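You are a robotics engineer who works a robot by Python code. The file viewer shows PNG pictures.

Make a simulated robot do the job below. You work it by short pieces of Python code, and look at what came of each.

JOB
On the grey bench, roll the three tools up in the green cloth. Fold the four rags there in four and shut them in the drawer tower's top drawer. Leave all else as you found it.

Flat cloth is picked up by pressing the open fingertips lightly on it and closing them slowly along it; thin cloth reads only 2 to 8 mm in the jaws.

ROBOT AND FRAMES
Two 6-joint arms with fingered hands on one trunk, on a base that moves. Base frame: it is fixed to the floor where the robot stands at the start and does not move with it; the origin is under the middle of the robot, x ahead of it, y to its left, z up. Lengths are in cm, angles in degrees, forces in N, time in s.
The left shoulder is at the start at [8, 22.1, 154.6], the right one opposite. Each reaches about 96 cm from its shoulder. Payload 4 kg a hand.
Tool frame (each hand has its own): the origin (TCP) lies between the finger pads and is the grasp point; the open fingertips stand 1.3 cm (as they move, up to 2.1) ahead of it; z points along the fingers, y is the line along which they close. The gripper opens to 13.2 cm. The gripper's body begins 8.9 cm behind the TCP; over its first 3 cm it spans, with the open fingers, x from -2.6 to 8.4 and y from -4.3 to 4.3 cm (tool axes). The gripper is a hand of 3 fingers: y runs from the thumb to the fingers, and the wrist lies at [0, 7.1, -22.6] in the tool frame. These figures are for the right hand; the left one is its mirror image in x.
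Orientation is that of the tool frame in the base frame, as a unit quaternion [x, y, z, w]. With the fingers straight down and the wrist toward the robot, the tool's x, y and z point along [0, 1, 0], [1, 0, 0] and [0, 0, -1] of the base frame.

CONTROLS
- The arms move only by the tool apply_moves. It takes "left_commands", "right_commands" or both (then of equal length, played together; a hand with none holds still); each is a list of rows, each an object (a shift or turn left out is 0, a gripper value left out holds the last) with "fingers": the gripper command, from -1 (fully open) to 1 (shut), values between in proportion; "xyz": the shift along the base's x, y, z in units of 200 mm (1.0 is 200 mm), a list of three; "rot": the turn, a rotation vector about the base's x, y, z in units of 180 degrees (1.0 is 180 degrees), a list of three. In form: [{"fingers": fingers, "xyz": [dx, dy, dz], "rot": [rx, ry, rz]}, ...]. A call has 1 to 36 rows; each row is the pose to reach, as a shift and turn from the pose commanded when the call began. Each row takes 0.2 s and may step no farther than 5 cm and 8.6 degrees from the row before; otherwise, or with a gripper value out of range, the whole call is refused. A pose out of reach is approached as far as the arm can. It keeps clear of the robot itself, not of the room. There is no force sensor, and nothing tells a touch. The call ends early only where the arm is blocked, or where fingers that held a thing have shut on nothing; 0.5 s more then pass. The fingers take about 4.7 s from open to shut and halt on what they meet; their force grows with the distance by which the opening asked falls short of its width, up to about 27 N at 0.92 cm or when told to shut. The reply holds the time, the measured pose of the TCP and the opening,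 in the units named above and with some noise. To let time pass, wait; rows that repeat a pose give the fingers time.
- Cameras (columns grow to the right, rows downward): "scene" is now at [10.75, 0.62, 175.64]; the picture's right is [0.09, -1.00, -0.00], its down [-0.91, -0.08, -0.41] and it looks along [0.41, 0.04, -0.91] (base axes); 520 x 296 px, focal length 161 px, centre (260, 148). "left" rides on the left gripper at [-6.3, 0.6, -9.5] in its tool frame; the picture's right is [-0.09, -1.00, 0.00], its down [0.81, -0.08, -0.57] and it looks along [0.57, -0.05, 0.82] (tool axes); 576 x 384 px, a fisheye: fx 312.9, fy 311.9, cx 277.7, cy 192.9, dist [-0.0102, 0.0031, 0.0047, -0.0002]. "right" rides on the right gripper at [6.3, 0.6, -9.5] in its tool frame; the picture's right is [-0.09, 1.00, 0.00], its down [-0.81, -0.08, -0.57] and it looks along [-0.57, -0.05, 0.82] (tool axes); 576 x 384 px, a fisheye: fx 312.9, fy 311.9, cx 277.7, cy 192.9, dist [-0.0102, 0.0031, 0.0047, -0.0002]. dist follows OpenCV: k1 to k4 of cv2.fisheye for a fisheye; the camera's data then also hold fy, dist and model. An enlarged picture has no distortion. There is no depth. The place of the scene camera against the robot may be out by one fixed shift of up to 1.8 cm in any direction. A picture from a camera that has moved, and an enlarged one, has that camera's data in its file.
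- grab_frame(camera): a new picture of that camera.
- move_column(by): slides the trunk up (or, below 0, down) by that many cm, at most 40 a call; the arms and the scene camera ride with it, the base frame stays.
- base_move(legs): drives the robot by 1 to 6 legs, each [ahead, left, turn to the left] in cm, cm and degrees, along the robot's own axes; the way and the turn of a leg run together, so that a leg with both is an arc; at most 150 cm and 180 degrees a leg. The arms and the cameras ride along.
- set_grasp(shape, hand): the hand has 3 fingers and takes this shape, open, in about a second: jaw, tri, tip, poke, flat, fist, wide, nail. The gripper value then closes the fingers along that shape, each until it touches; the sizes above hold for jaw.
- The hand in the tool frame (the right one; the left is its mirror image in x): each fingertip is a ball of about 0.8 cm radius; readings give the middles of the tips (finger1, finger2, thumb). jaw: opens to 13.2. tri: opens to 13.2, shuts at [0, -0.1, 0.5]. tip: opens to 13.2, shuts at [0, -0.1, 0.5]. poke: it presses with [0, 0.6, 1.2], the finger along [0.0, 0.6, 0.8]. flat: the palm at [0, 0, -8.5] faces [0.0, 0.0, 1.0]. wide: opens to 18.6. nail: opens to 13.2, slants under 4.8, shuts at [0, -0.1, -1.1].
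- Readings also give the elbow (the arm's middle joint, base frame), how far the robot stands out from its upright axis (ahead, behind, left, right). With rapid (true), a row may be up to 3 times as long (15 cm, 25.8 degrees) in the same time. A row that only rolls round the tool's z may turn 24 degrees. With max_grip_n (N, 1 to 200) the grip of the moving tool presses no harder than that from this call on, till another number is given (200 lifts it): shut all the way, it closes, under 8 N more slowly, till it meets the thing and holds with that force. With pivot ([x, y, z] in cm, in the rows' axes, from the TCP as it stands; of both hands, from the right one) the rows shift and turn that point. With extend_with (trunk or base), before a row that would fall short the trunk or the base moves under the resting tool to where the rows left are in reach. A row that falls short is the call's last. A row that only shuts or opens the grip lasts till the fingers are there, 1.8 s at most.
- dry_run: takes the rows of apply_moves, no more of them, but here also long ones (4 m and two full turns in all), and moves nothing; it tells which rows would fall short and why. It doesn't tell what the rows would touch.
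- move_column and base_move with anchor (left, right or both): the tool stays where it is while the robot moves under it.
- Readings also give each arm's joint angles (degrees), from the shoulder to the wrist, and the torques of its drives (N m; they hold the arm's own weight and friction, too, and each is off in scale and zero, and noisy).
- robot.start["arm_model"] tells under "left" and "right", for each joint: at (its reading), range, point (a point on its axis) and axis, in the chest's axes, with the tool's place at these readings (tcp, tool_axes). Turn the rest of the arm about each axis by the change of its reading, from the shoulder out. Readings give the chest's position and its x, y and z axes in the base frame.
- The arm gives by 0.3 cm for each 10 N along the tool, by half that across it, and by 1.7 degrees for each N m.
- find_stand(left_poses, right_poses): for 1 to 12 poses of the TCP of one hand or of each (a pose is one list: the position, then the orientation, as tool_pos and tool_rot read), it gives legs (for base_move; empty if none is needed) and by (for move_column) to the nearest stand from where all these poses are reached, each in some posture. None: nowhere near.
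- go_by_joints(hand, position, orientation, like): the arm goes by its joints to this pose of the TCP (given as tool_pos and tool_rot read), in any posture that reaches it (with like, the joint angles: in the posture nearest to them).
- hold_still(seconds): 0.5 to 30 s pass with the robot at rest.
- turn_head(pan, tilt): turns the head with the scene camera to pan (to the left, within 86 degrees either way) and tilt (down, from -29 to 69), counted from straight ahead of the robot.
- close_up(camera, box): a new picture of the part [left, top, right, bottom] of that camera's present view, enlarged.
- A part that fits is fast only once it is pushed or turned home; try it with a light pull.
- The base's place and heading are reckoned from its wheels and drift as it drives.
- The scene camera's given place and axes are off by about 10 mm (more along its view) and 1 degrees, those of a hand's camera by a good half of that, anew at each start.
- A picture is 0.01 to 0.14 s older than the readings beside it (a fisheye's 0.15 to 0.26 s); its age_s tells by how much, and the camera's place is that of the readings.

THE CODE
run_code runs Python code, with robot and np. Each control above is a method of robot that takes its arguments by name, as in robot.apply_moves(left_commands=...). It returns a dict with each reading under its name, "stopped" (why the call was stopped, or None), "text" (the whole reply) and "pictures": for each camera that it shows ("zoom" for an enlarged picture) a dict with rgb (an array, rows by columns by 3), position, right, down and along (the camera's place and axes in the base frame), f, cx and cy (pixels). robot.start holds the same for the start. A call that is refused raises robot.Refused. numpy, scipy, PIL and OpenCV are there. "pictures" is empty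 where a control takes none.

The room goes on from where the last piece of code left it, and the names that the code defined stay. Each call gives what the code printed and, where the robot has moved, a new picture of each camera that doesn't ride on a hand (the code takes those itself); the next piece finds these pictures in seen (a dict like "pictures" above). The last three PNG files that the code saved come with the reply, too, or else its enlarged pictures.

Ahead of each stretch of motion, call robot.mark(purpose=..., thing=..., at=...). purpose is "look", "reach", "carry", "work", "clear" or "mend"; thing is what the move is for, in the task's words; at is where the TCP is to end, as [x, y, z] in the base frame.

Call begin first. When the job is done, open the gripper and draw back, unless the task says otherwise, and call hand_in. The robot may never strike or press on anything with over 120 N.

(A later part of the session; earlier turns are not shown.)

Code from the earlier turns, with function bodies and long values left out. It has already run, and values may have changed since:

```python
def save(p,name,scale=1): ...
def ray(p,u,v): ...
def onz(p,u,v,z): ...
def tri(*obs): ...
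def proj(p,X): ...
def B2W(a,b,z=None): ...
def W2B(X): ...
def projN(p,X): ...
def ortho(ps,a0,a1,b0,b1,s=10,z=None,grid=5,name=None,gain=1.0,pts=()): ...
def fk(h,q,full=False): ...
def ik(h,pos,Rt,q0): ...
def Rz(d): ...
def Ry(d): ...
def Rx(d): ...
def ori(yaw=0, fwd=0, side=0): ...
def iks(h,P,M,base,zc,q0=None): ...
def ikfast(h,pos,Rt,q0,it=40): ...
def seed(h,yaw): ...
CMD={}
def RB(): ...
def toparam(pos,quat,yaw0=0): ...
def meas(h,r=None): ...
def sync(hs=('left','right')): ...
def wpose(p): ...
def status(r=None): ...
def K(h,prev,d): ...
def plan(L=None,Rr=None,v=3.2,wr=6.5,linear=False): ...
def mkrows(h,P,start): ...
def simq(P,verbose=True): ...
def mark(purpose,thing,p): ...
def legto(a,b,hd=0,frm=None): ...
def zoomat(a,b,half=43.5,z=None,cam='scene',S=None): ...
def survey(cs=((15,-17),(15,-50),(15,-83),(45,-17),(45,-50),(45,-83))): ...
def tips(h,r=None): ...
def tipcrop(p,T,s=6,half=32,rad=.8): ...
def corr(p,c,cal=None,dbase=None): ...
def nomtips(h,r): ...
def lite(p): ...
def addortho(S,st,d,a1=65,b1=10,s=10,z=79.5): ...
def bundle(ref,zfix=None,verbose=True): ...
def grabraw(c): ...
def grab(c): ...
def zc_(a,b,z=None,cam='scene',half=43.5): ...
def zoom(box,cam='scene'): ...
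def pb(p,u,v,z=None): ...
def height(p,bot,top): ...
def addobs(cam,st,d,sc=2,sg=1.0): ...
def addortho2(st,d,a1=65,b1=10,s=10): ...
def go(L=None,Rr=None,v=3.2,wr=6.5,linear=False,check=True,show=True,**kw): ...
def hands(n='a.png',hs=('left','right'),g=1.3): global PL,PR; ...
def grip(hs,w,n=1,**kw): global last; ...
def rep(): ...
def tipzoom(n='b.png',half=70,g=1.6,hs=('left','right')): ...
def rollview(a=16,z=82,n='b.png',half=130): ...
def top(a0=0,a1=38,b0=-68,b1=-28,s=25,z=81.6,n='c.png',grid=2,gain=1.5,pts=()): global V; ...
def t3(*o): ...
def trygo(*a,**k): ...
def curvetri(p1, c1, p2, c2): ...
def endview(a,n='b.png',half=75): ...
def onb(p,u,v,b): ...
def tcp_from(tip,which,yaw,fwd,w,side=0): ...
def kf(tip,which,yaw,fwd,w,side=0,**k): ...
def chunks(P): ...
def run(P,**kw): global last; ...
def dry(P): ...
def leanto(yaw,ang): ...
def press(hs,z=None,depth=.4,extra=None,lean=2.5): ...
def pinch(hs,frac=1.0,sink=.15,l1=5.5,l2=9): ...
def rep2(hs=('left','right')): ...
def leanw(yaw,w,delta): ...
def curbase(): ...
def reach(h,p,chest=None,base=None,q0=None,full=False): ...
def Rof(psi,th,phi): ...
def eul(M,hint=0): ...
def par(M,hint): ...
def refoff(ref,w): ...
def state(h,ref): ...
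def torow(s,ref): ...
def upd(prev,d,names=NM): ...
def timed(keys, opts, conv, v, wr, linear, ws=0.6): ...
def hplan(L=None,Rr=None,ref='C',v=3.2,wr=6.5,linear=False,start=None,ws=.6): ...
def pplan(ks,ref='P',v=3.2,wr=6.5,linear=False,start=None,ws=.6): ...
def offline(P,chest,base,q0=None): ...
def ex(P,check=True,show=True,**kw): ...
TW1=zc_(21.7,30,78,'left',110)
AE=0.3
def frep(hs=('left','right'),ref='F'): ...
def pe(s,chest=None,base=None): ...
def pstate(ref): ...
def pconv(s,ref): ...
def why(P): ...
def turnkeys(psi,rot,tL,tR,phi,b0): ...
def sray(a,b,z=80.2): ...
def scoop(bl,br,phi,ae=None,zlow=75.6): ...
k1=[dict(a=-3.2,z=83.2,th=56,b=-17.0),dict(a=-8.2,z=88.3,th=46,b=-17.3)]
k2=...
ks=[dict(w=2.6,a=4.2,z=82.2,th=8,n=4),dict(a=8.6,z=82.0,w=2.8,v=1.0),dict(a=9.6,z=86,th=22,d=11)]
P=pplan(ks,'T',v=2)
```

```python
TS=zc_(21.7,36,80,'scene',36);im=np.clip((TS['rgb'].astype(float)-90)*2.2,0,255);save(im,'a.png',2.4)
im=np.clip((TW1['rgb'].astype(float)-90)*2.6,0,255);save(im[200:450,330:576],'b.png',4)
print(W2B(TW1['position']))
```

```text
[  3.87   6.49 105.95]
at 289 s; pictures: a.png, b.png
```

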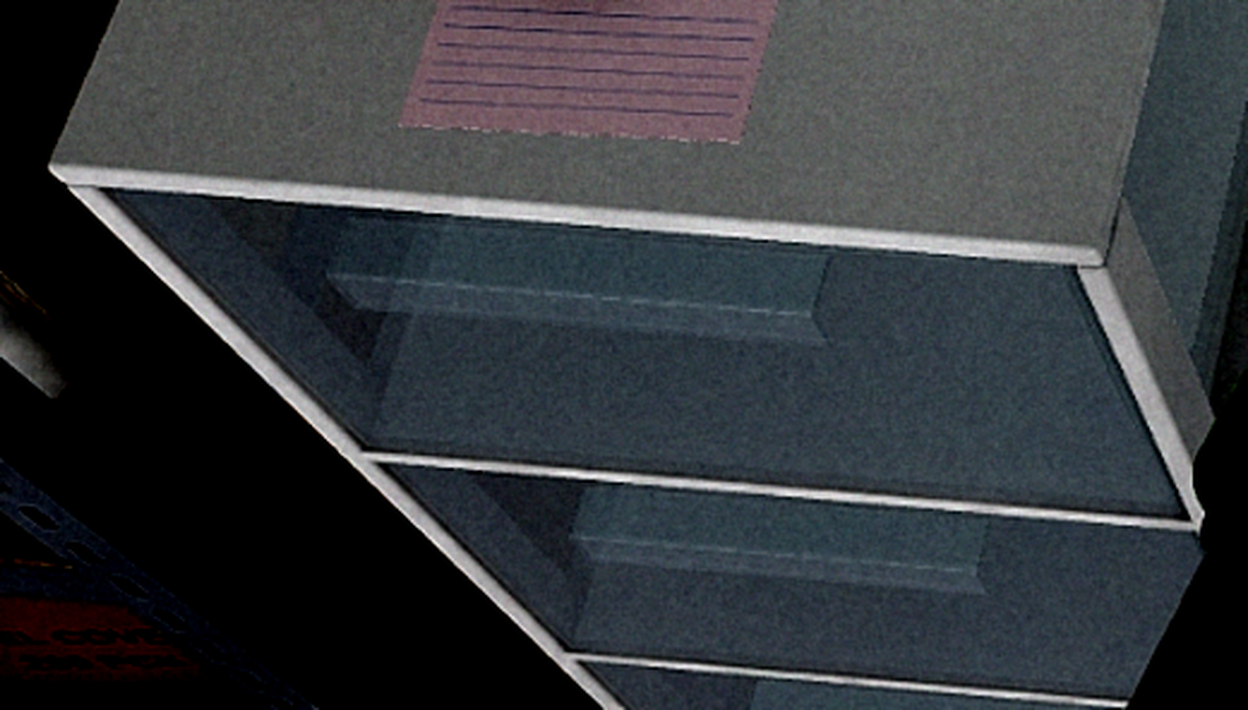

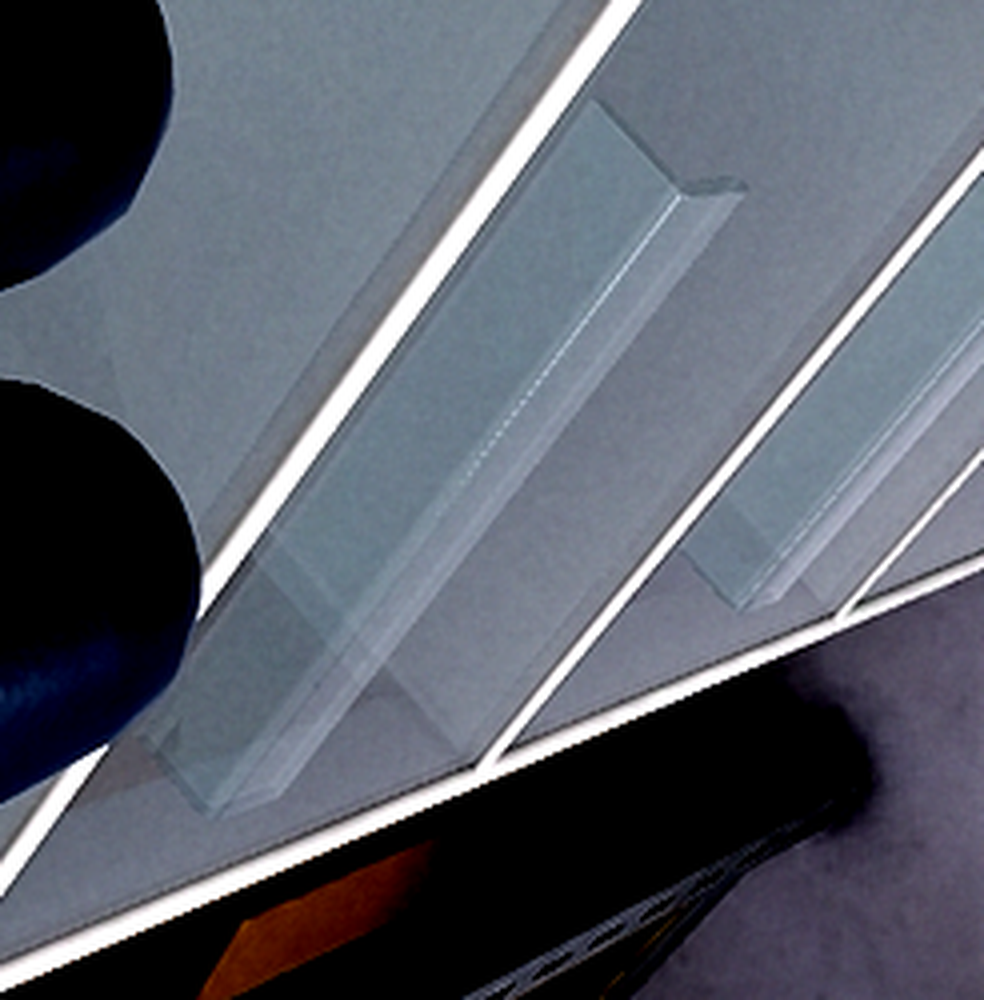

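```python
for nm,s,w in (('root2',(988,517),(595,100)),('outtop2',(976,570),(680,195)),('outbot2',(984,592),(745,188)),('outtop2 L',(572,536),(210,812))):
    print(nm,t3((TS,s[0]/2.4,s[1]/2.4),(TW1,330+w[0]/4,200+w[1]/4)))
print('tower corner',t3((TS,1104/2.4,249/2.4),(TW1,447/1.7,50/1.7)))
print('rail R',t3((TS,1190/2.4,523/2.4),(TW1,927/1.7,200/1.7)),'rail L',t3((TS,368/2.4,456/2.4),(TW1,530/1.7,764/1.7)))
def ona(p,u,v,a):
    A=pb(p,u,v,60);C=W2B(p['position']);t=(a-C[0])/(A[0]-C[0]);return C+t*(A-C)
globals()['TSC']=TS
```

```text
root2 (array([22.91, 26.12, 65.21]), [0.12, 0.12])
outtop2 (array([20.08, 25.74, 66.09]), [0.03, 0.03])
outbot2 (array([20.88, 26.73, 61.85]), [0.07, 0.07])
outtop2 L (array([20.66, 44.12, 64.67]), [0.0, 0.0])
tower corner (array([23.41, 15.94, 87.95]), [0.19, 0.19])
rail R (array([23.6, 17.4, 65. ]), [0.08, 0.08]) rail L (array([23.42, 54.01, 64.91]), [0.09, 0.09])
at 289 s; pictures: none, as the robot has not moved
```

```python
def hs(h,s,ref='P',chest=None,base=None):
    r=torow(np.array(s,float),ref);e,q=reach(h,r[:6],chest,base);return q if e<.1 else 'x%.1f %s'%(e,q)
for ch in (144,140,136):
    print('chest',ch)
    for nm,s in [('handle',(21.5,35,86,0,90,0,0)),('pulled',(-4,35,86,0,90,0,0)),('G3',(-.6,-17.7,80,0,62,0,0)),('carry1',(0,-5,98,15,62,0,0)),('carry2',(6,20,102,60,45,0,0)),('over',(7,44,102,90,30,0,0)),('touch',(7,46,78,90,20,0,0)),('laid',(7,35,68,90,30,0,0)),('laid back',(18,35,68,90,30,0,0)),('laidR',(7,33,68,-90,30,0,0))]:
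        print('  ',nm,hs('left',s,chest=ch))
    print('   blue R',[hs('right',(42,-17,81,0,th,0,0),chest=ch) for th in (25,40)],'L',[hs('left',(54,-6.5,81,0,th,0,0),chest=ch) for th in (40,60)])
```

```text
chest 144
code148:2: UserWarning: Gimbal lock detected. Setting third angle to zero since it is not possible to uniquely determine all angles.
  r=torow(np.array(s,float),ref);e,q=reach(h,r[:6],chest,base);return q if e<.1 else 'x%.1f %s'%(e,q)
   handle [45, 5, 68, 50, -45, -73]
   pulled [87, -13, 86, 52, -77, -101]
   G3 [-67, -14, 94, -21, -72, 72]
   carry1 [-55, -25, 133, -21, -99, 65]
   carry2 x5.4 [5, -7, 133, -5, -115, 53]
   over x10.1 [41, 20, 104, 10, -115, 55]
   touch [46, 23, 59, 14, -96, 44]
   laid [31, 12, 55, 9, -73, 56]
   laid back x2.0 [25, 41, 7, 11, -53, 58]
   laidR [41, 24, 37, -9, -55, -126]
   blue R ['x8.0 [-16, 48, 27, 4, -87, 15]', 'x4.2 [-17, 44, 27, 0, -71, 17]'] L ['x12.8 [-11, 48, 27, 0, -73, 11]', 'x9.7 [-12, 43, 27, -4, -50, 13]']
chest 140
   handle [45, 2, 78, 45, -50, -66]
   pulled [87, -15, 95, 51, -81, -96]
   G3 [-67, -15, 102, -21, -78, 69]
   carry1 [-55, -23, 138, -21, -106, 62]
   carry2 x11.5 [4, -3, 139, -6, -115, 52]
   over x14.9 [41, 23, 108, 11, -115, 57]
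   touch [46, 21, 68, 14, -103, 46]
   laid [31, 9, 67, 9, -81, 57]
   laid back [25, 30, 35, 10, -69, 61]
   laidR [41, 19, 53, -8, -66, -128]
   blue R ['x6.2 [-16, 50, 27, 4, -90, 15]', 'x2.2 [-18, 47, 27, 0, -74, 17]'] L ['x11.0 [-11, 50, 27, 0, -76, 11]', 'x7.5 [-12, 46, 27, -4, -52, 13]']
chest 136
   handle [45, 1, 86, 41, -55, -60]
   pulled [87, -16, 103, 50, -85, -91]
   G3 [-67, -16, 109, -20, -85, 67]
   carry1 [-55, -20, 144, -23, -113, 59]
   carry2 x19.2 [4, 3, 145, -7, -115, 50]
   over x20.1 [42, 28, 112, 13, -115, 59]
   touch [46, 21, 75, 15, -110, 47]
   laid [31, 7, 77, 9, -89, 58]
   laid back [25, 25, 51, 9, -80, 63]
   laidR [41, 16, 65, -8, -74, -129]
   blue R ['x4.6 [-16, 53, 27, 4, -93, 16]', 'x0.1 [-18, 57, 12, 0, -69, 17]'] L ['x9.3 [-11, 53, 27, 0, -78, 11]', 'x5.5 [-12, 48, 27, -4, -55, 13]']
at 289 s; pictures: none, as the robot has not moved
```

```python
import warnings;warnings.filterwarnings('ignore')
for ch in (146,144,142):
    print('chest',ch)
    for nm,s in [('c1',(0,-5,94,10,62,0,0)),('c2',(5,15,98.5,35,65,0,0)),('c3',(8,30,98.5,60,62,0,0)),('over',(8,42,98.5,85,60,0,0)),('in1',(8,45,90,90,45,0,0)),('in2',(8,46,84,90,33,0,0)),('touch',(8,46,78,90,30,0,0)),('laid',(8,35,68,90,30,0,0)),('laid',(8,38,68,90,30,0,0))]:
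        print('  ',nm,hs('left',s,chest=ch))
```

```text
chest 146
   c1 [-53, -29, 125, -20, -86, 63]
   c2 [-9, -29, 131, -17, -84, 44]
   c3 [15, -13, 121, -15, -92, 43]
   over [27, 3, 106, -17, -97, 54]
   in1 [35, 10, 89, -4, -96, 54]
   in2 [41, 16, 74, 5, -94, 50]
   touch [42, 20, 59, 7, -85, 47]
   laid [31, 17, 45, 9, -67, 55]
   laid [34, 21, 39, 9, -65, 52]
chest 144
   c1 [-53, -28, 128, -20, -89, 62]
   c2 [-9, -29, 134, -17, -87, 43]
   c3 [15, -12, 124, -16, -95, 42]
   over [27, 4, 108, -17, -101, 53]
   in1 [35, 10, 92, -4, -99, 54]
   in2 [41, 16, 77, 5, -98, 50]
   touch [42, 19, 64, 7, -89, 48]
   laid [31, 14, 53, 9, -72, 56]
   laid [34, 17, 48, 9, -71, 53]
chest 142
   c1 [-53, -28, 131, -20, -92, 61]
   c2 [-9, -28, 137, -17, -90, 42]
   c3 [15, -11, 126, -16, -99, 41]
   over [27, 5, 111, -17, -104, 52]
   in1 [35, 11, 94, -4, -102, 54]
   in2 [41, 16, 81, 5, -101, 50]
   touch [42, 18, 68, 7, -93, 48]
   laid [31, 12, 59, 9, -76, 57]
   laid [34, 15, 55, 9, -76, 53]
at 289 s; pictures: none, as the robot has not moved
```

```python
L=[dict(a=11,b=-4,z=92,psi=0,th=40,phi=-15,w=4),dict(a=9,b=16,z=95,th=68,phi=0,w=6),dict(a=10,b=33,z=93.5,th=85,w=7)]
Rr=[dict(a=11,b=-26,z=91,psi=0,th=30,phi=20,w=3),dict(a=11,b=-28,z=95,th=40,phi=8),dict(a=11,b=-29,z=97,th=45,phi=0)]
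P=hplan(L,Rr,'C',v=4);print(len(P['left']),why(P))
mark('reach','top drawer',[10,33,85.5]);ex(P,show=False)
last=robot.move_column(by=-8);sync();status()
hands('b.png',hs=('left',))
TW2=zc_(21,35,84,'left',130);save(np.clip((TW2['rgb'].astype(float)-80)*2.2,0,255),'a.png',1.7)
```

```text
15 left hand would fall short: row 10, 11, 12, 13, 14, 15 (row 10: the arm would meet the robot's body; short by 2.8 cm and 3.0 degrees; another posture 
left hand would fall short: row 10, 11, 12, 13, 14, 15 (row 10: the arm would meet the robot's body; short by 2.8 cm and 3.0 degrees; another posture of the arm reaches the last pose; with extend_with the robot looks for a place from which the rows are in reach)
left fingertips at the last pose, as now bent (base frame): [[47.2, -17.7, 95.6], [46.4, -15.5, 95.6], [46.3, -16.7, 91.3]]
right fingertips at the last pose, as now bent (base frame): [[67.2, -73.9, 98.2], [67.9, -76.2, 98.1], [64.5, -76.0, 95.1]]
left rows 15 ik err 0.01 min [ -13.  -26.   85.    4. -100.  -75.] max [ 56.   1. 113.  45. -56.   2.] end [ 56.  -9.  85.  45. -57. -75.]
right rows 15 ik err 0.00 min [ -14.  -13.   87.   -1. -105.   -9.] max [ -3.   1. 115.  22. -97.  14.] end [-14. -13. 115.  -1. -97.  14.]
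Traceback (most recent call last):
  File "code150", line 4, in <module>
    mark('reach','top drawer',[10,33,85.5]);ex(P,show=False)
                                            ~~^^^^^^^^^^^^^^
  File "code114", line 66, in ex
    if 'fall short' in t: print(t[:900]);simq(P);raise Exception('not reachable')
                                                 ^^^^^^^^^^^^^^^^^^^^^^^^^^^^^^^^
Exception: not reachable
at 289 s; pictures: scene
```

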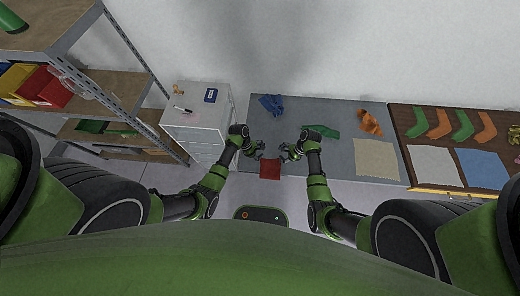

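```python
def scoop1(b,ae=None,phi=0):
    ae=AE if ae is None else ae
    return [dict(a=ae-5.6,b=b,z=80,psi=0,w=5.5,th=60,phi=phi,v=3),dict(a=ae-4.2,z=77.3,w=5.2,th=62,v=2),dict(a=ae-1.5,z=77.6,w=4.4,v=1.4),dict(a=ae-1.3,z=79.4,w=2.8,v=1.2),dict(z=80.0,w=1.7),dict(w=0,n=5)]
Rr=[dict(a=3,b=-21,z=88,psi=0,th=42,phi=14,w=4)]+scoop1(-17.8)
L=[dict(a=8,b=-6,z=88,psi=0,th=38,phi=-18,w=4),dict(a=7,b=-3,z=89.5,th=60,phi=-5,w=5),dict(th=70,phi=0,w=6),dict(th=80,w=7),{},{},{}]
P=hplan(L,Rr,'T',v=3.2);print(len(P['left']),why(P))
mark('reach','rags',[-.6,-17.8,81]);ex(P,show=False);frep(['right'])
hands('b.png',hs=('right',))
top(-8,16,-32,-4,s=32,z=80.5,n='a.png',grid=2)
```

```text
23 OK
  right d [-0.04 -0.06  0.02  0.23 -0.04  0.29] w 0.99 F [ -0.2  -17.81  81.65] dz12 0.03 T [ -1.15 -17.81  80.28] tool [[0.99, 0.45], [0.88, 0.3], [-0.72, 0.18]]
at 294 s; pictures: scene, b.png, a.png
```

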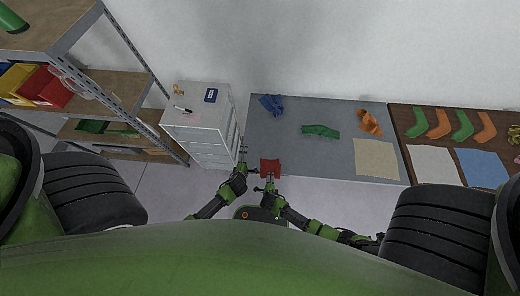

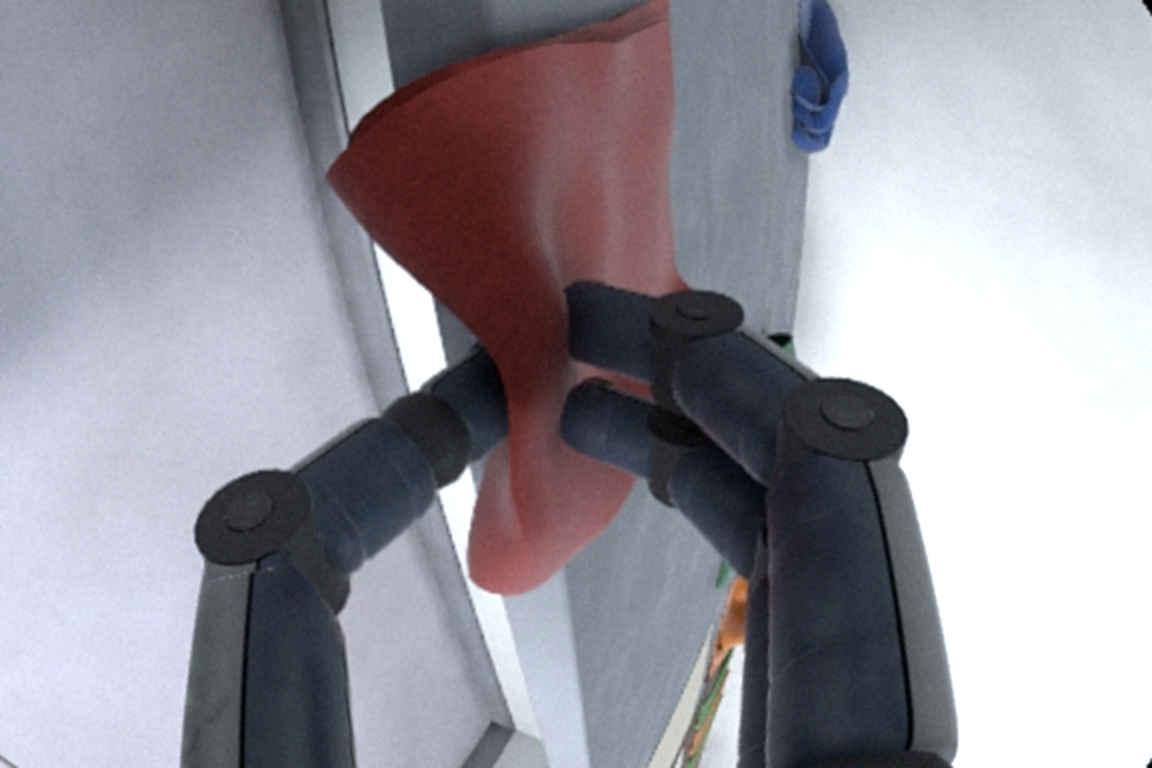

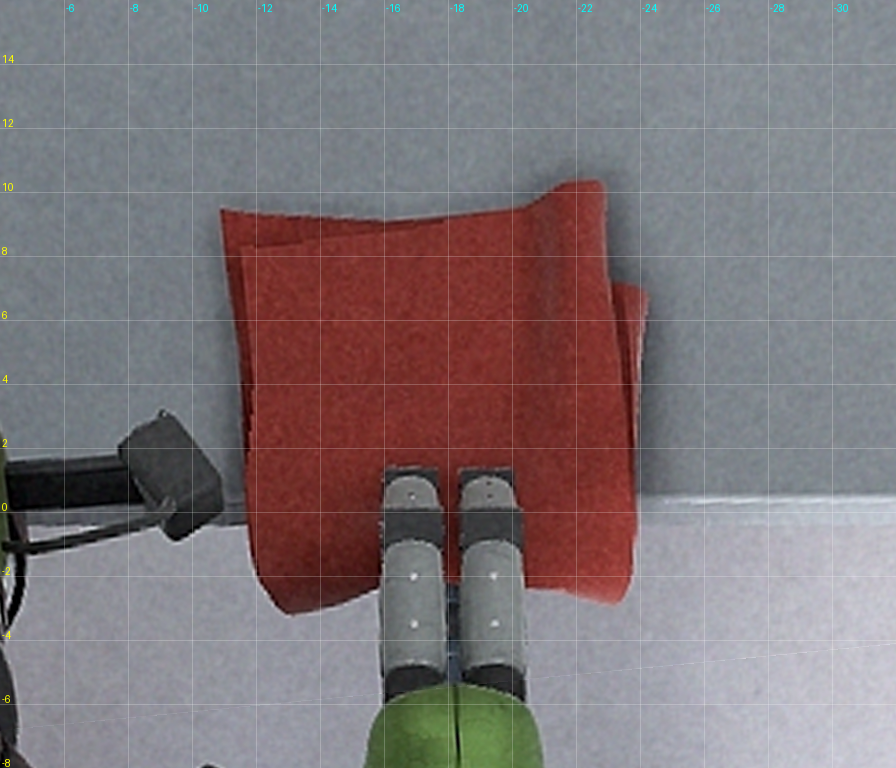

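```python
Rr=[dict(a=1,z=86,th=58),dict(a=4,b=-21,z=93.5,th=48,psi=-10),dict(a=6,b=-30,z=98,th=42,psi=-50),dict(a=6,b=-38,z=99,th=34,psi=-88)]
P=hplan(None,Rr,'P',v=2.6);print(len(P['right']),why(P))
mark('carry','rags',[6,-38,99]);ex(P,show=False);frep(['right'])
hands('b.png',hs=('right',))
ZS=zc_(6,-38,93,'scene',25);save(ZS['rgb'],'a.png',1.7)
```

```text
20 OK
  right d [-0.   -0.08 -0.04  0.16 -0.04  0.02] w 0.92 F [  6.03 -38.74  99.55] dz12 -0.05 T [  6.02 -37.33  98.78] tool [[0.87, 0.35], [0.88, 0.3], [-0.72, 0.18]]
at 300 s; pictures: scene, b.png, a.png
```

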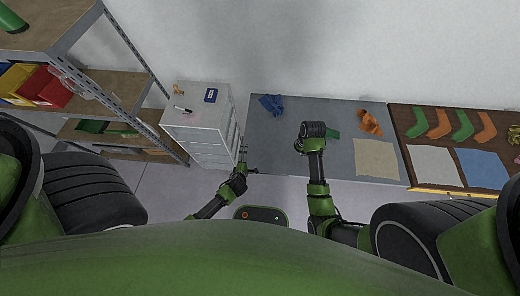

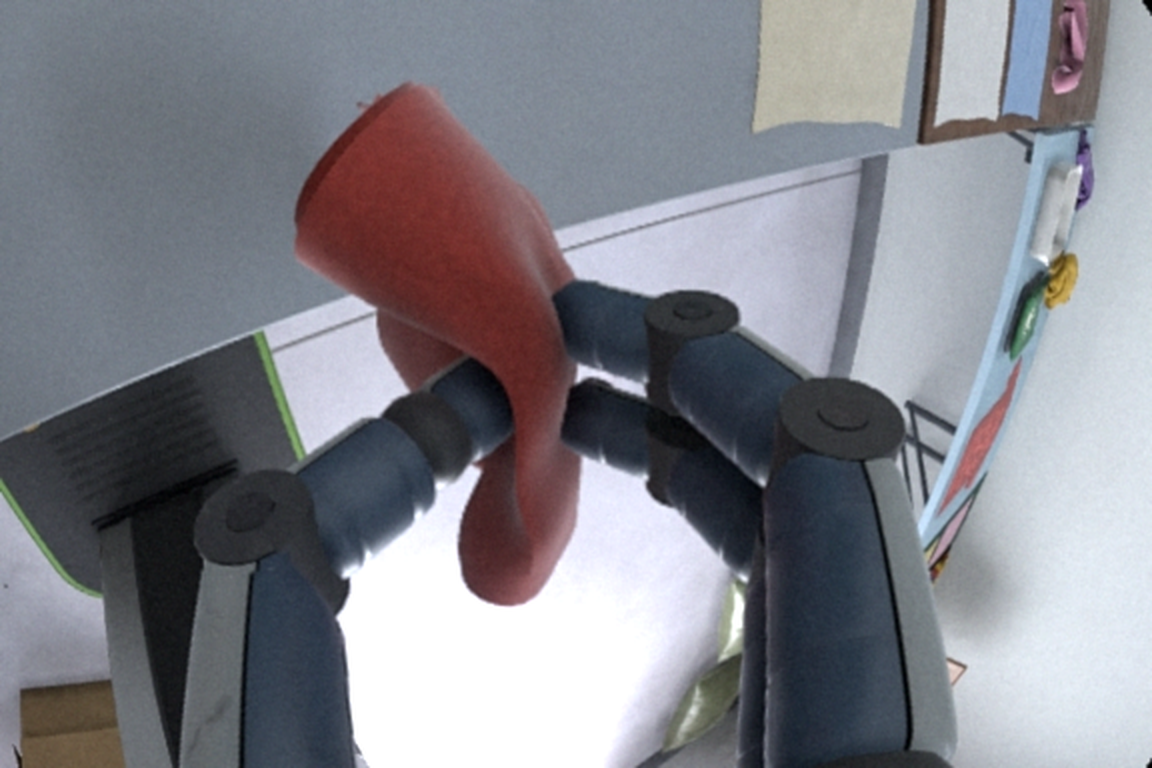

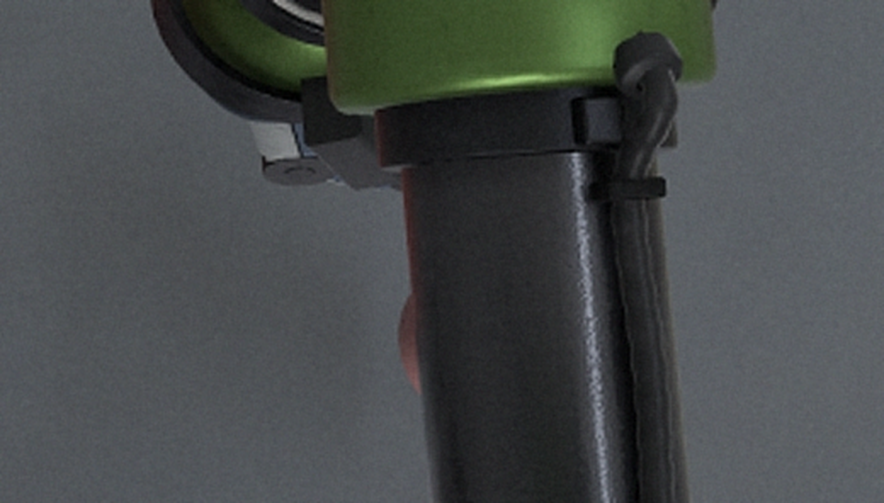

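```python
mark('carry','rags',[8.5,11,92])
last=robot.base_move(legs=[legto(-34,35)]);sync();status()
mark('reach','top drawer',[10,46,86])
last=robot.move_column(by=-7);sync();status()
hands('b.png')
TS=zc_(21.7,36,80,'scene',40);im=np.clip((TS['rgb'].astype(float)-80)*2.2,0,255);save(im,'a.png',2.2)
```

```text
left at [ 9.76 45.84 93.91  5.52 79.76  5.7 ] cmd [ 9.76 45.84 93.91  5.52 79.76  5.7 ] w 6.88 q [-37, -27, 103, -32, -47, 53]
right at [  8.67  11.1   99.33 -87.54   1.38 -34.08] cmd [  8.67  11.1   99.33 -87.54   1.38 -34.08] w 0.92 q [-9, -4, 113, 6, -108, 98]
t 303.2 base [-34.09  34.48] 0.3 chest z 152.05 stopped None
left at [ 9.76 46.   86.96  5.52 79.76  5.7 ] cmd [ 9.76 46.   86.96  5.52 79.76  5.7 ] w 6.88 q [-37, -27, 103, -32, -47, 53]
right at [  8.74  11.27  92.43 -87.57   1.49 -34.09] cmd [  8.74  11.27  92.43 -87.57   1.49 -34.09] w 0.92 q [-9, -4, 113, 6, -109, 98]
t 304.6 base [-34.09  34.51] 0.3 chest z 145.04 stopped None
at 305 s; pictures: scene, b.png, a.png
```

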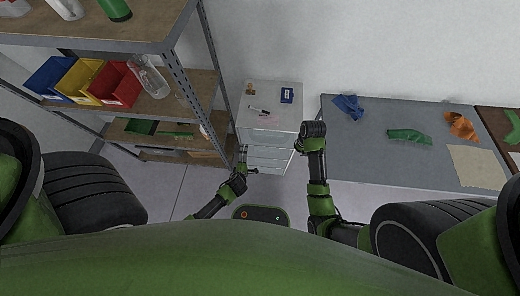

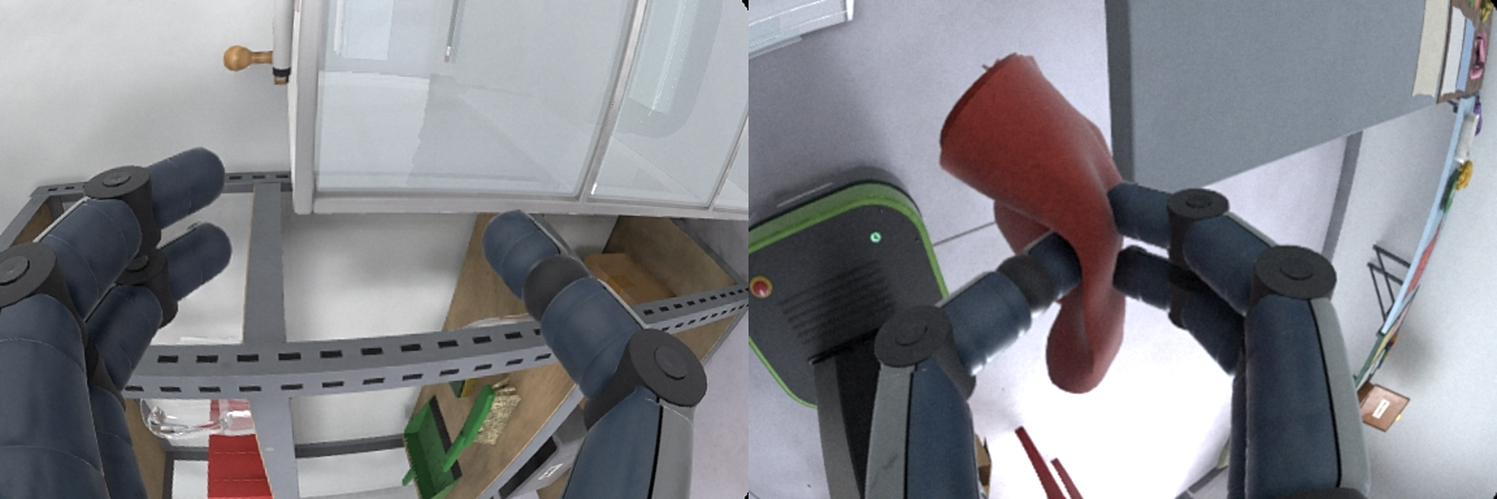

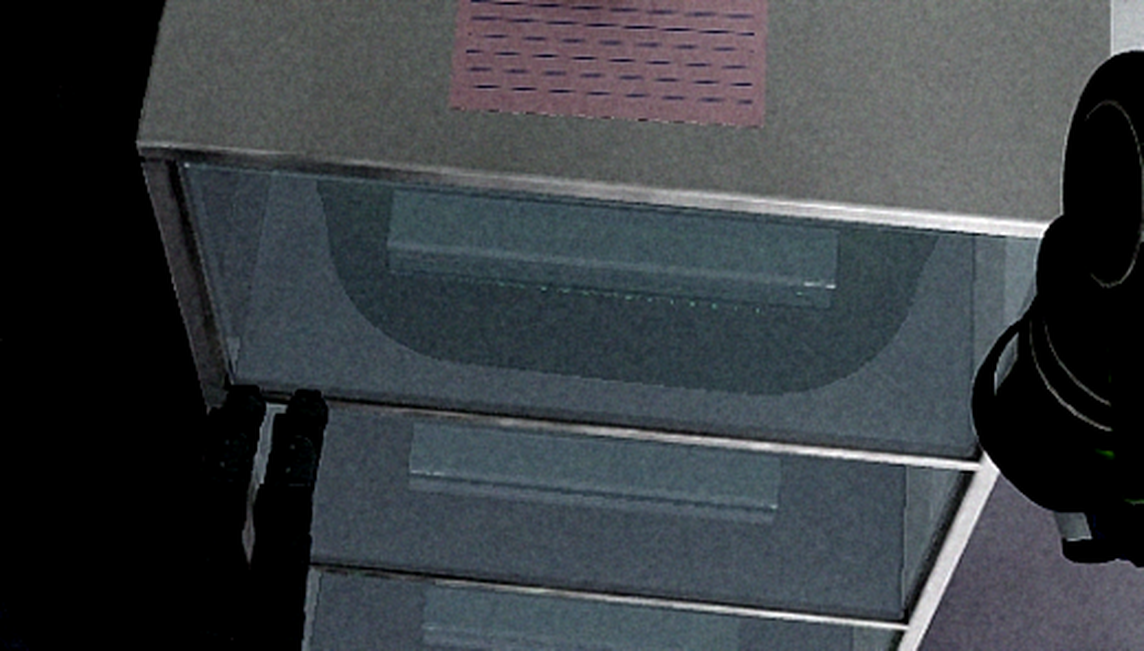

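```python
TW2=zoom([205,0,405,170],'left');print(TW2['rgb'].shape);save(np.clip((TW2['rgb'].astype(float)-110)*3,0,255),'a.png',1.9)
TS2=zc_(21,47,84,'scene',18);save(np.clip((TS2['rgb'].astype(float)-70)*2.4,0,255),'b.png',2)
```

```text
(576, 576, 3)
at 305 s; pictures: a.png, b.png
```

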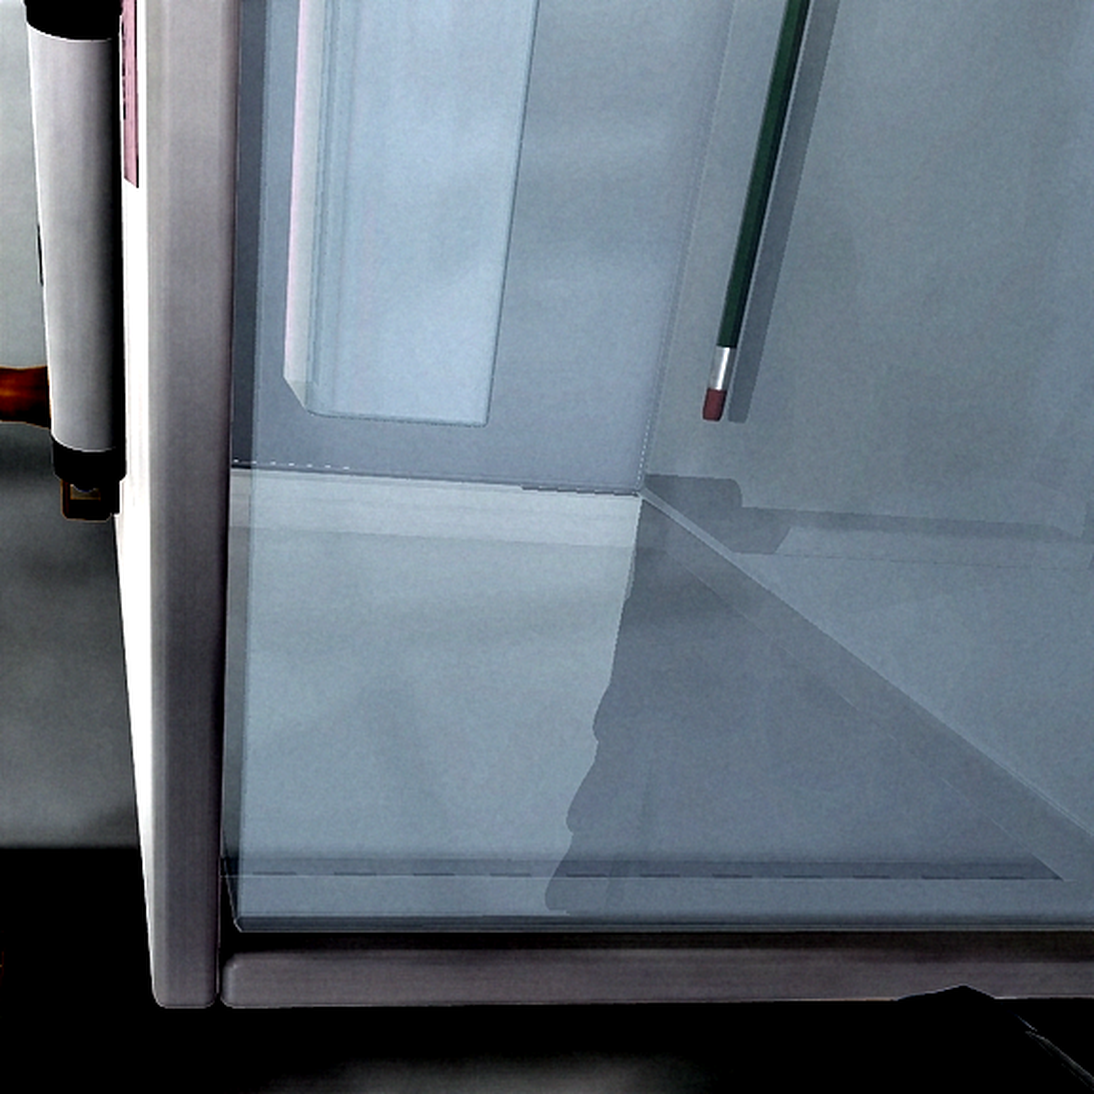

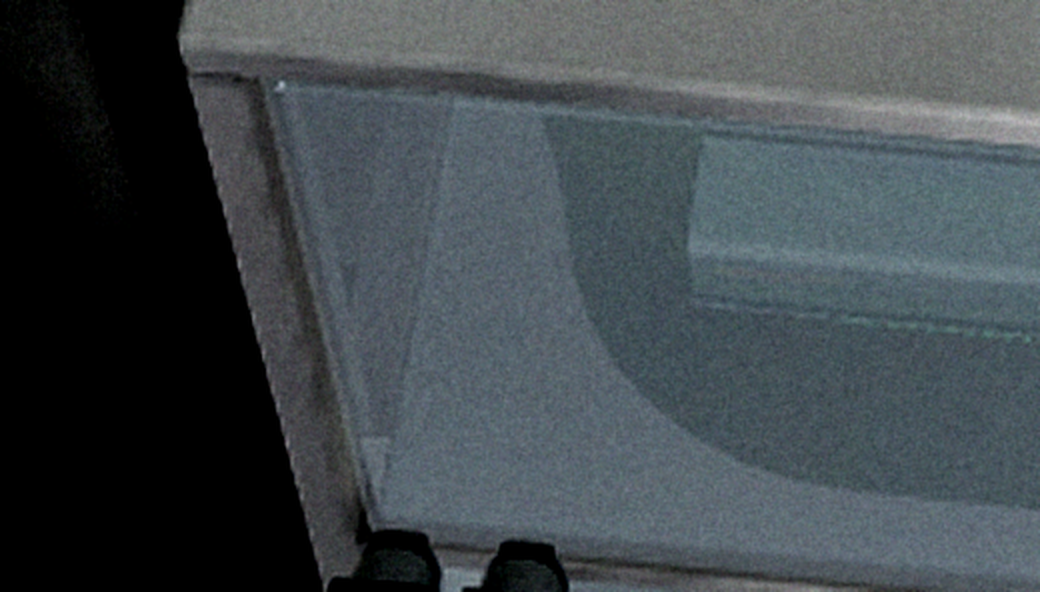

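```python
for nm,s,w in (('root',(700,137),(285,378)),('outtop',(689,246),(304,409)),('outbot',(694,299),(487,425)),('tower corner',(181,46),(156,1003)),('drawer TL',(278,86),(240,928))):
    print(nm,t3((TS2,s[0]/2,s[1]/2),(TW2,w[0]/1.9,w[1]/1.9)))
print(W2B(TW2['position']),W2B(TS2['position']))
```

```text
root (array([23.85, 43.55, 86.14]), [0.05, 0.05])
outtop (array([21.29, 43.48, 86.2 ]), [0.01, 0.01])
outbot (array([21.48, 43.53, 83.72]), [0.01, 0.01])
tower corner (array([23.74, 53.84, 88.02]), [0.04, 0.04])
drawer TL (array([23.85, 52.22, 86.54]), [0.09, 0.09])
[ 1.44 40.23 88.93] [-24.61  33.94 166.42]
at 305 s; pictures: none, as the robot has not moved
```

```python
print('R end',pb(TS,836/2.2,287/2.2,86.2),'L end',pb(TS,388/2.2,243/2.2,86.2),'top front',pb(TS,138/2.2,145/2.2,88),pb(TS,1040/2.2,220/2.2,88))
for th in (78,84):
    L=[dict(a=16,b=38,z=81.3,psi=0,th=th,phi=0,w=6),dict(a=22.5,z=81.8,w=5.2),dict(z=84.3,w=2.2),dict(a=-3)]
    P=hplan(L,None,'T');print(th,why(P));simq(P)
Z=zoom([330,110,470,250],'left')
print(tips('left'))
```

```text
R end [21.23 25.55 86.2 ] L end [21.35 43.52 86.2 ] top front [23.75 53.86 88.  ] [24.07 17.89 88.  ]
78 OK
left rows 21 ik err 0.01 min [-82. -27.  82. -39. -74.  45.] max [-34.  -3. 103. -26. -49.  92.] end [-82. -27. 103. -39. -74.  92.]
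84 OK
left rows 21 ik err 0.01 min [-86. -26.  79. -47. -74.  53.] max [-35.  -4.  98. -35. -42.  99.] end [-86. -26.  98. -46. -74.  99.]
[[43.38 -5.21 90.99]
 [42.73 -2.89 91.09]
 [41.56 -4.52 82.58]]
at 305 s; pictures: scene, 1068_zoom.png
```

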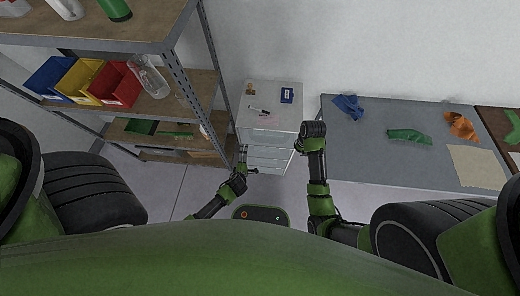

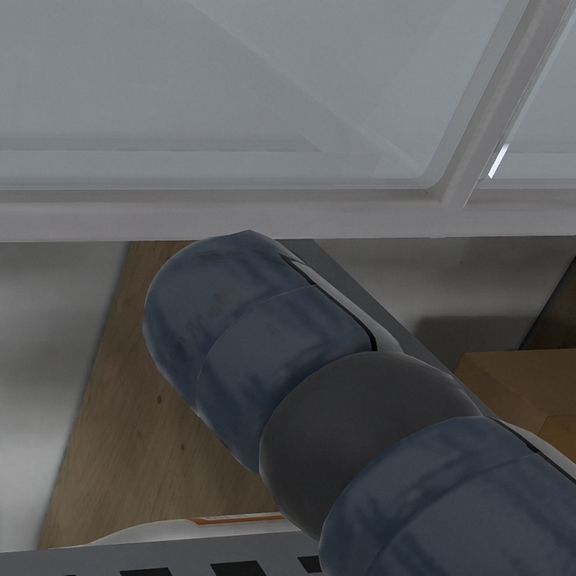

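```python
L=[dict(a=15.5,b=38,z=85.2,psi=0,th=85,phi=0,w=5.6),dict(a=20.5,b=37.5,z=85.05,w=5.0,v=2),dict(a=22.0,w=4.4,v=.8),dict(w=1.2,n=7)]
P=hplan(L,None,'C');print(why(P))
mark('reach','top drawer',[22,37.5,85.05]);ex(P,show=False,max_grip_n=15);frep(['left'])
hands('b.png',hs=('left',))
TS=zc_(21.7,36,84,'scene',40);im=np.clip((TS['rgb'].astype(float)-60)*2,0,255);save(im,'a.png',2.2)
```

```text
OK
  left d [ 0.14 -0.06 -0.05 -1.88  0.3  -1.91] w 2.19 F [22.68 37.42 86.7 ] dz12 -0.04 T [22.18 37.42 83.33] tool [[1.72, 0.44], [1.75, 0.36], [-1.66, 0.18]]
at 309 s; pictures: scene, b.png, a.png
```

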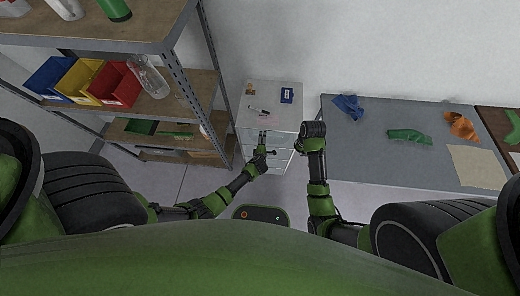

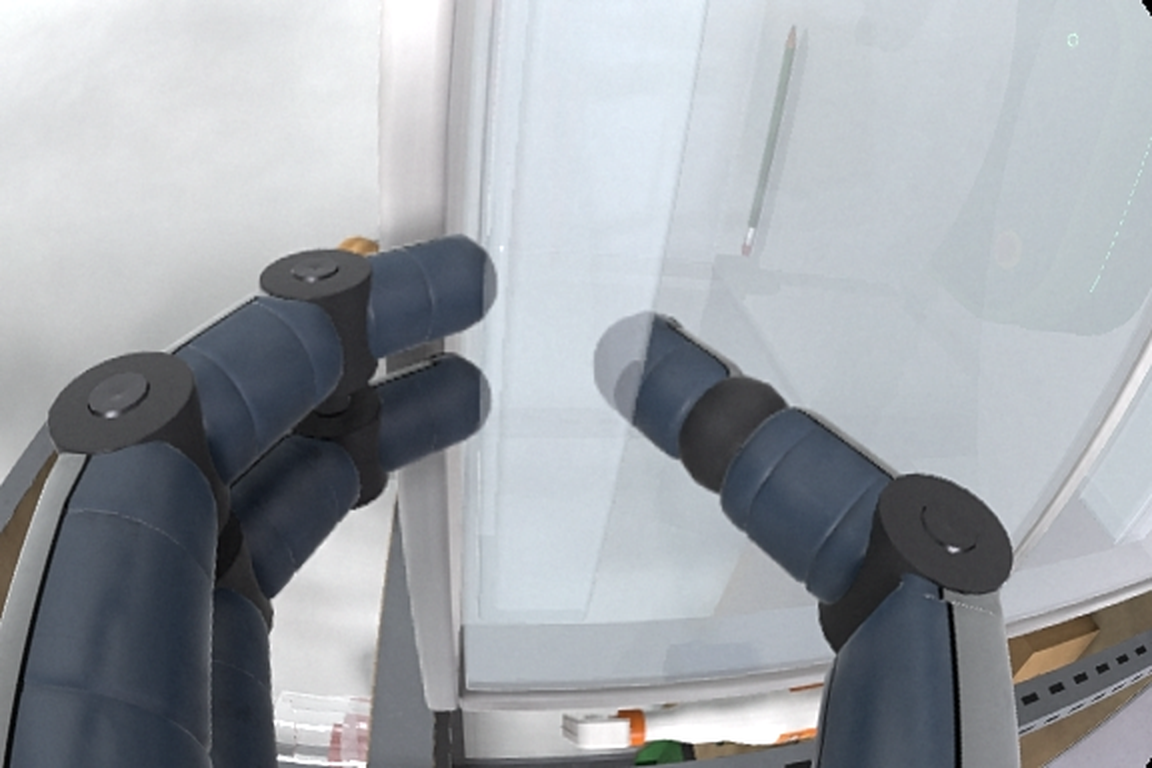

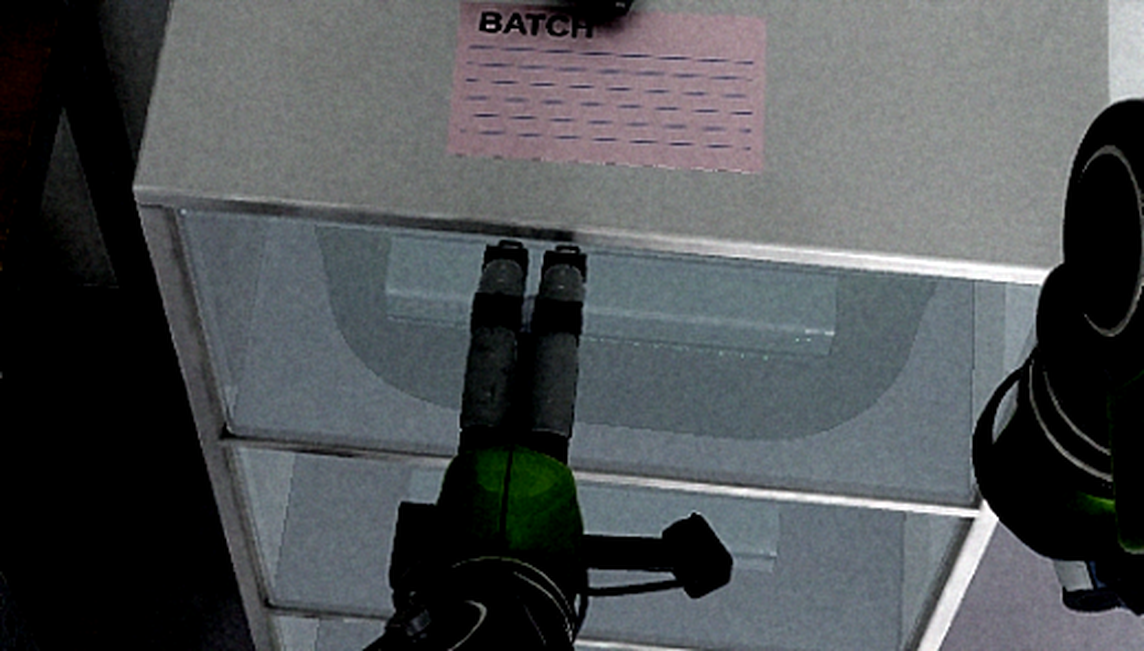

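```python
mark('work','top drawer',[19.5,37.5,85.05])
P=hplan([dict(da=-2.5,v=.5)],None,'C');ex(P,show=False);frep(['left'])
TSb=zc_(21.7,36,84,'scene',40);im=np.clip((TSb['rgb'].astype(float)-60)*2,0,255);save(im,'a.png',2.2)
```

```text
left d [ 0.14 -0.06 -0.03  0.35  0.46  0.24] w 2.18 F [20.18 37.43 86.72] dz12 -0.03 T [19.69 37.42 83.35] tool [[1.72, 0.44], [1.75, 0.36], [-1.66, 0.18]]
at 310 s; pictures: scene, a.png
```

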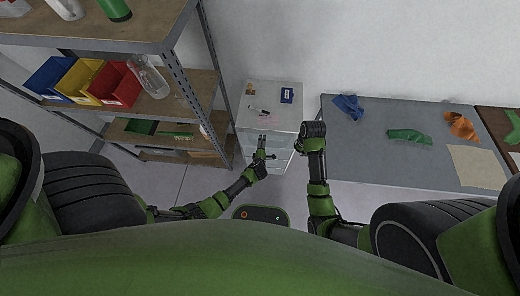

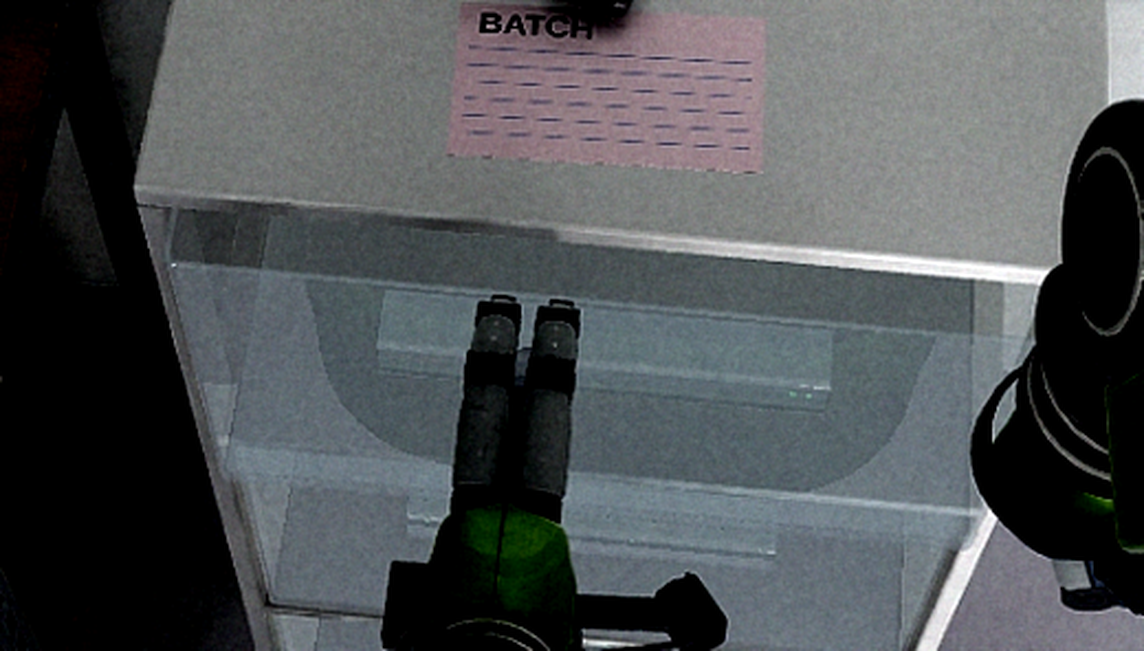

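```python
mark('work','top drawer',[0,37.3,85.05])
P=hplan([dict(da=-1.6,n=2),dict(a=3.0,b=37.35,v=1.5),dict(a=1.0,n=3)],None,'C');ex(P,show=False);frep(['left'])
P=hplan([dict(a=0,b=37.3,n=2)],None,'C')
if (meas('left')-CMD['left'])[0]<.35: ex(P,show=False);frep(['left'])
TSb=zc_(14,36,76,'scene',48);im=np.clip((TSb['rgb'].astype(float)-60)*2,0,255);save(im,'a.png',2.2)
hands('b.png')
```

```text
left d [ 0.06  0.12 -0.05  0.35  0.46  0.24] w 2.13 F [ 1.6  37.46 86.7 ] dz12 -0.03 T [ 1.3  37.4  83.36] tool [[1.72, 0.44], [1.75, 0.36], [-1.62, 0.37]]
  left d [ 0.1   0.16 -0.05  0.96  0.39  0.8 ] w 2.13 F [ 0.64 37.45 86.7 ] dz12 -0.03 T [ 0.34 37.39 83.36] tool [[1.72, 0.44], [1.75, 0.36], [-1.62, 0.37]]
at 315 s; pictures: scene, a.png, b.png
```

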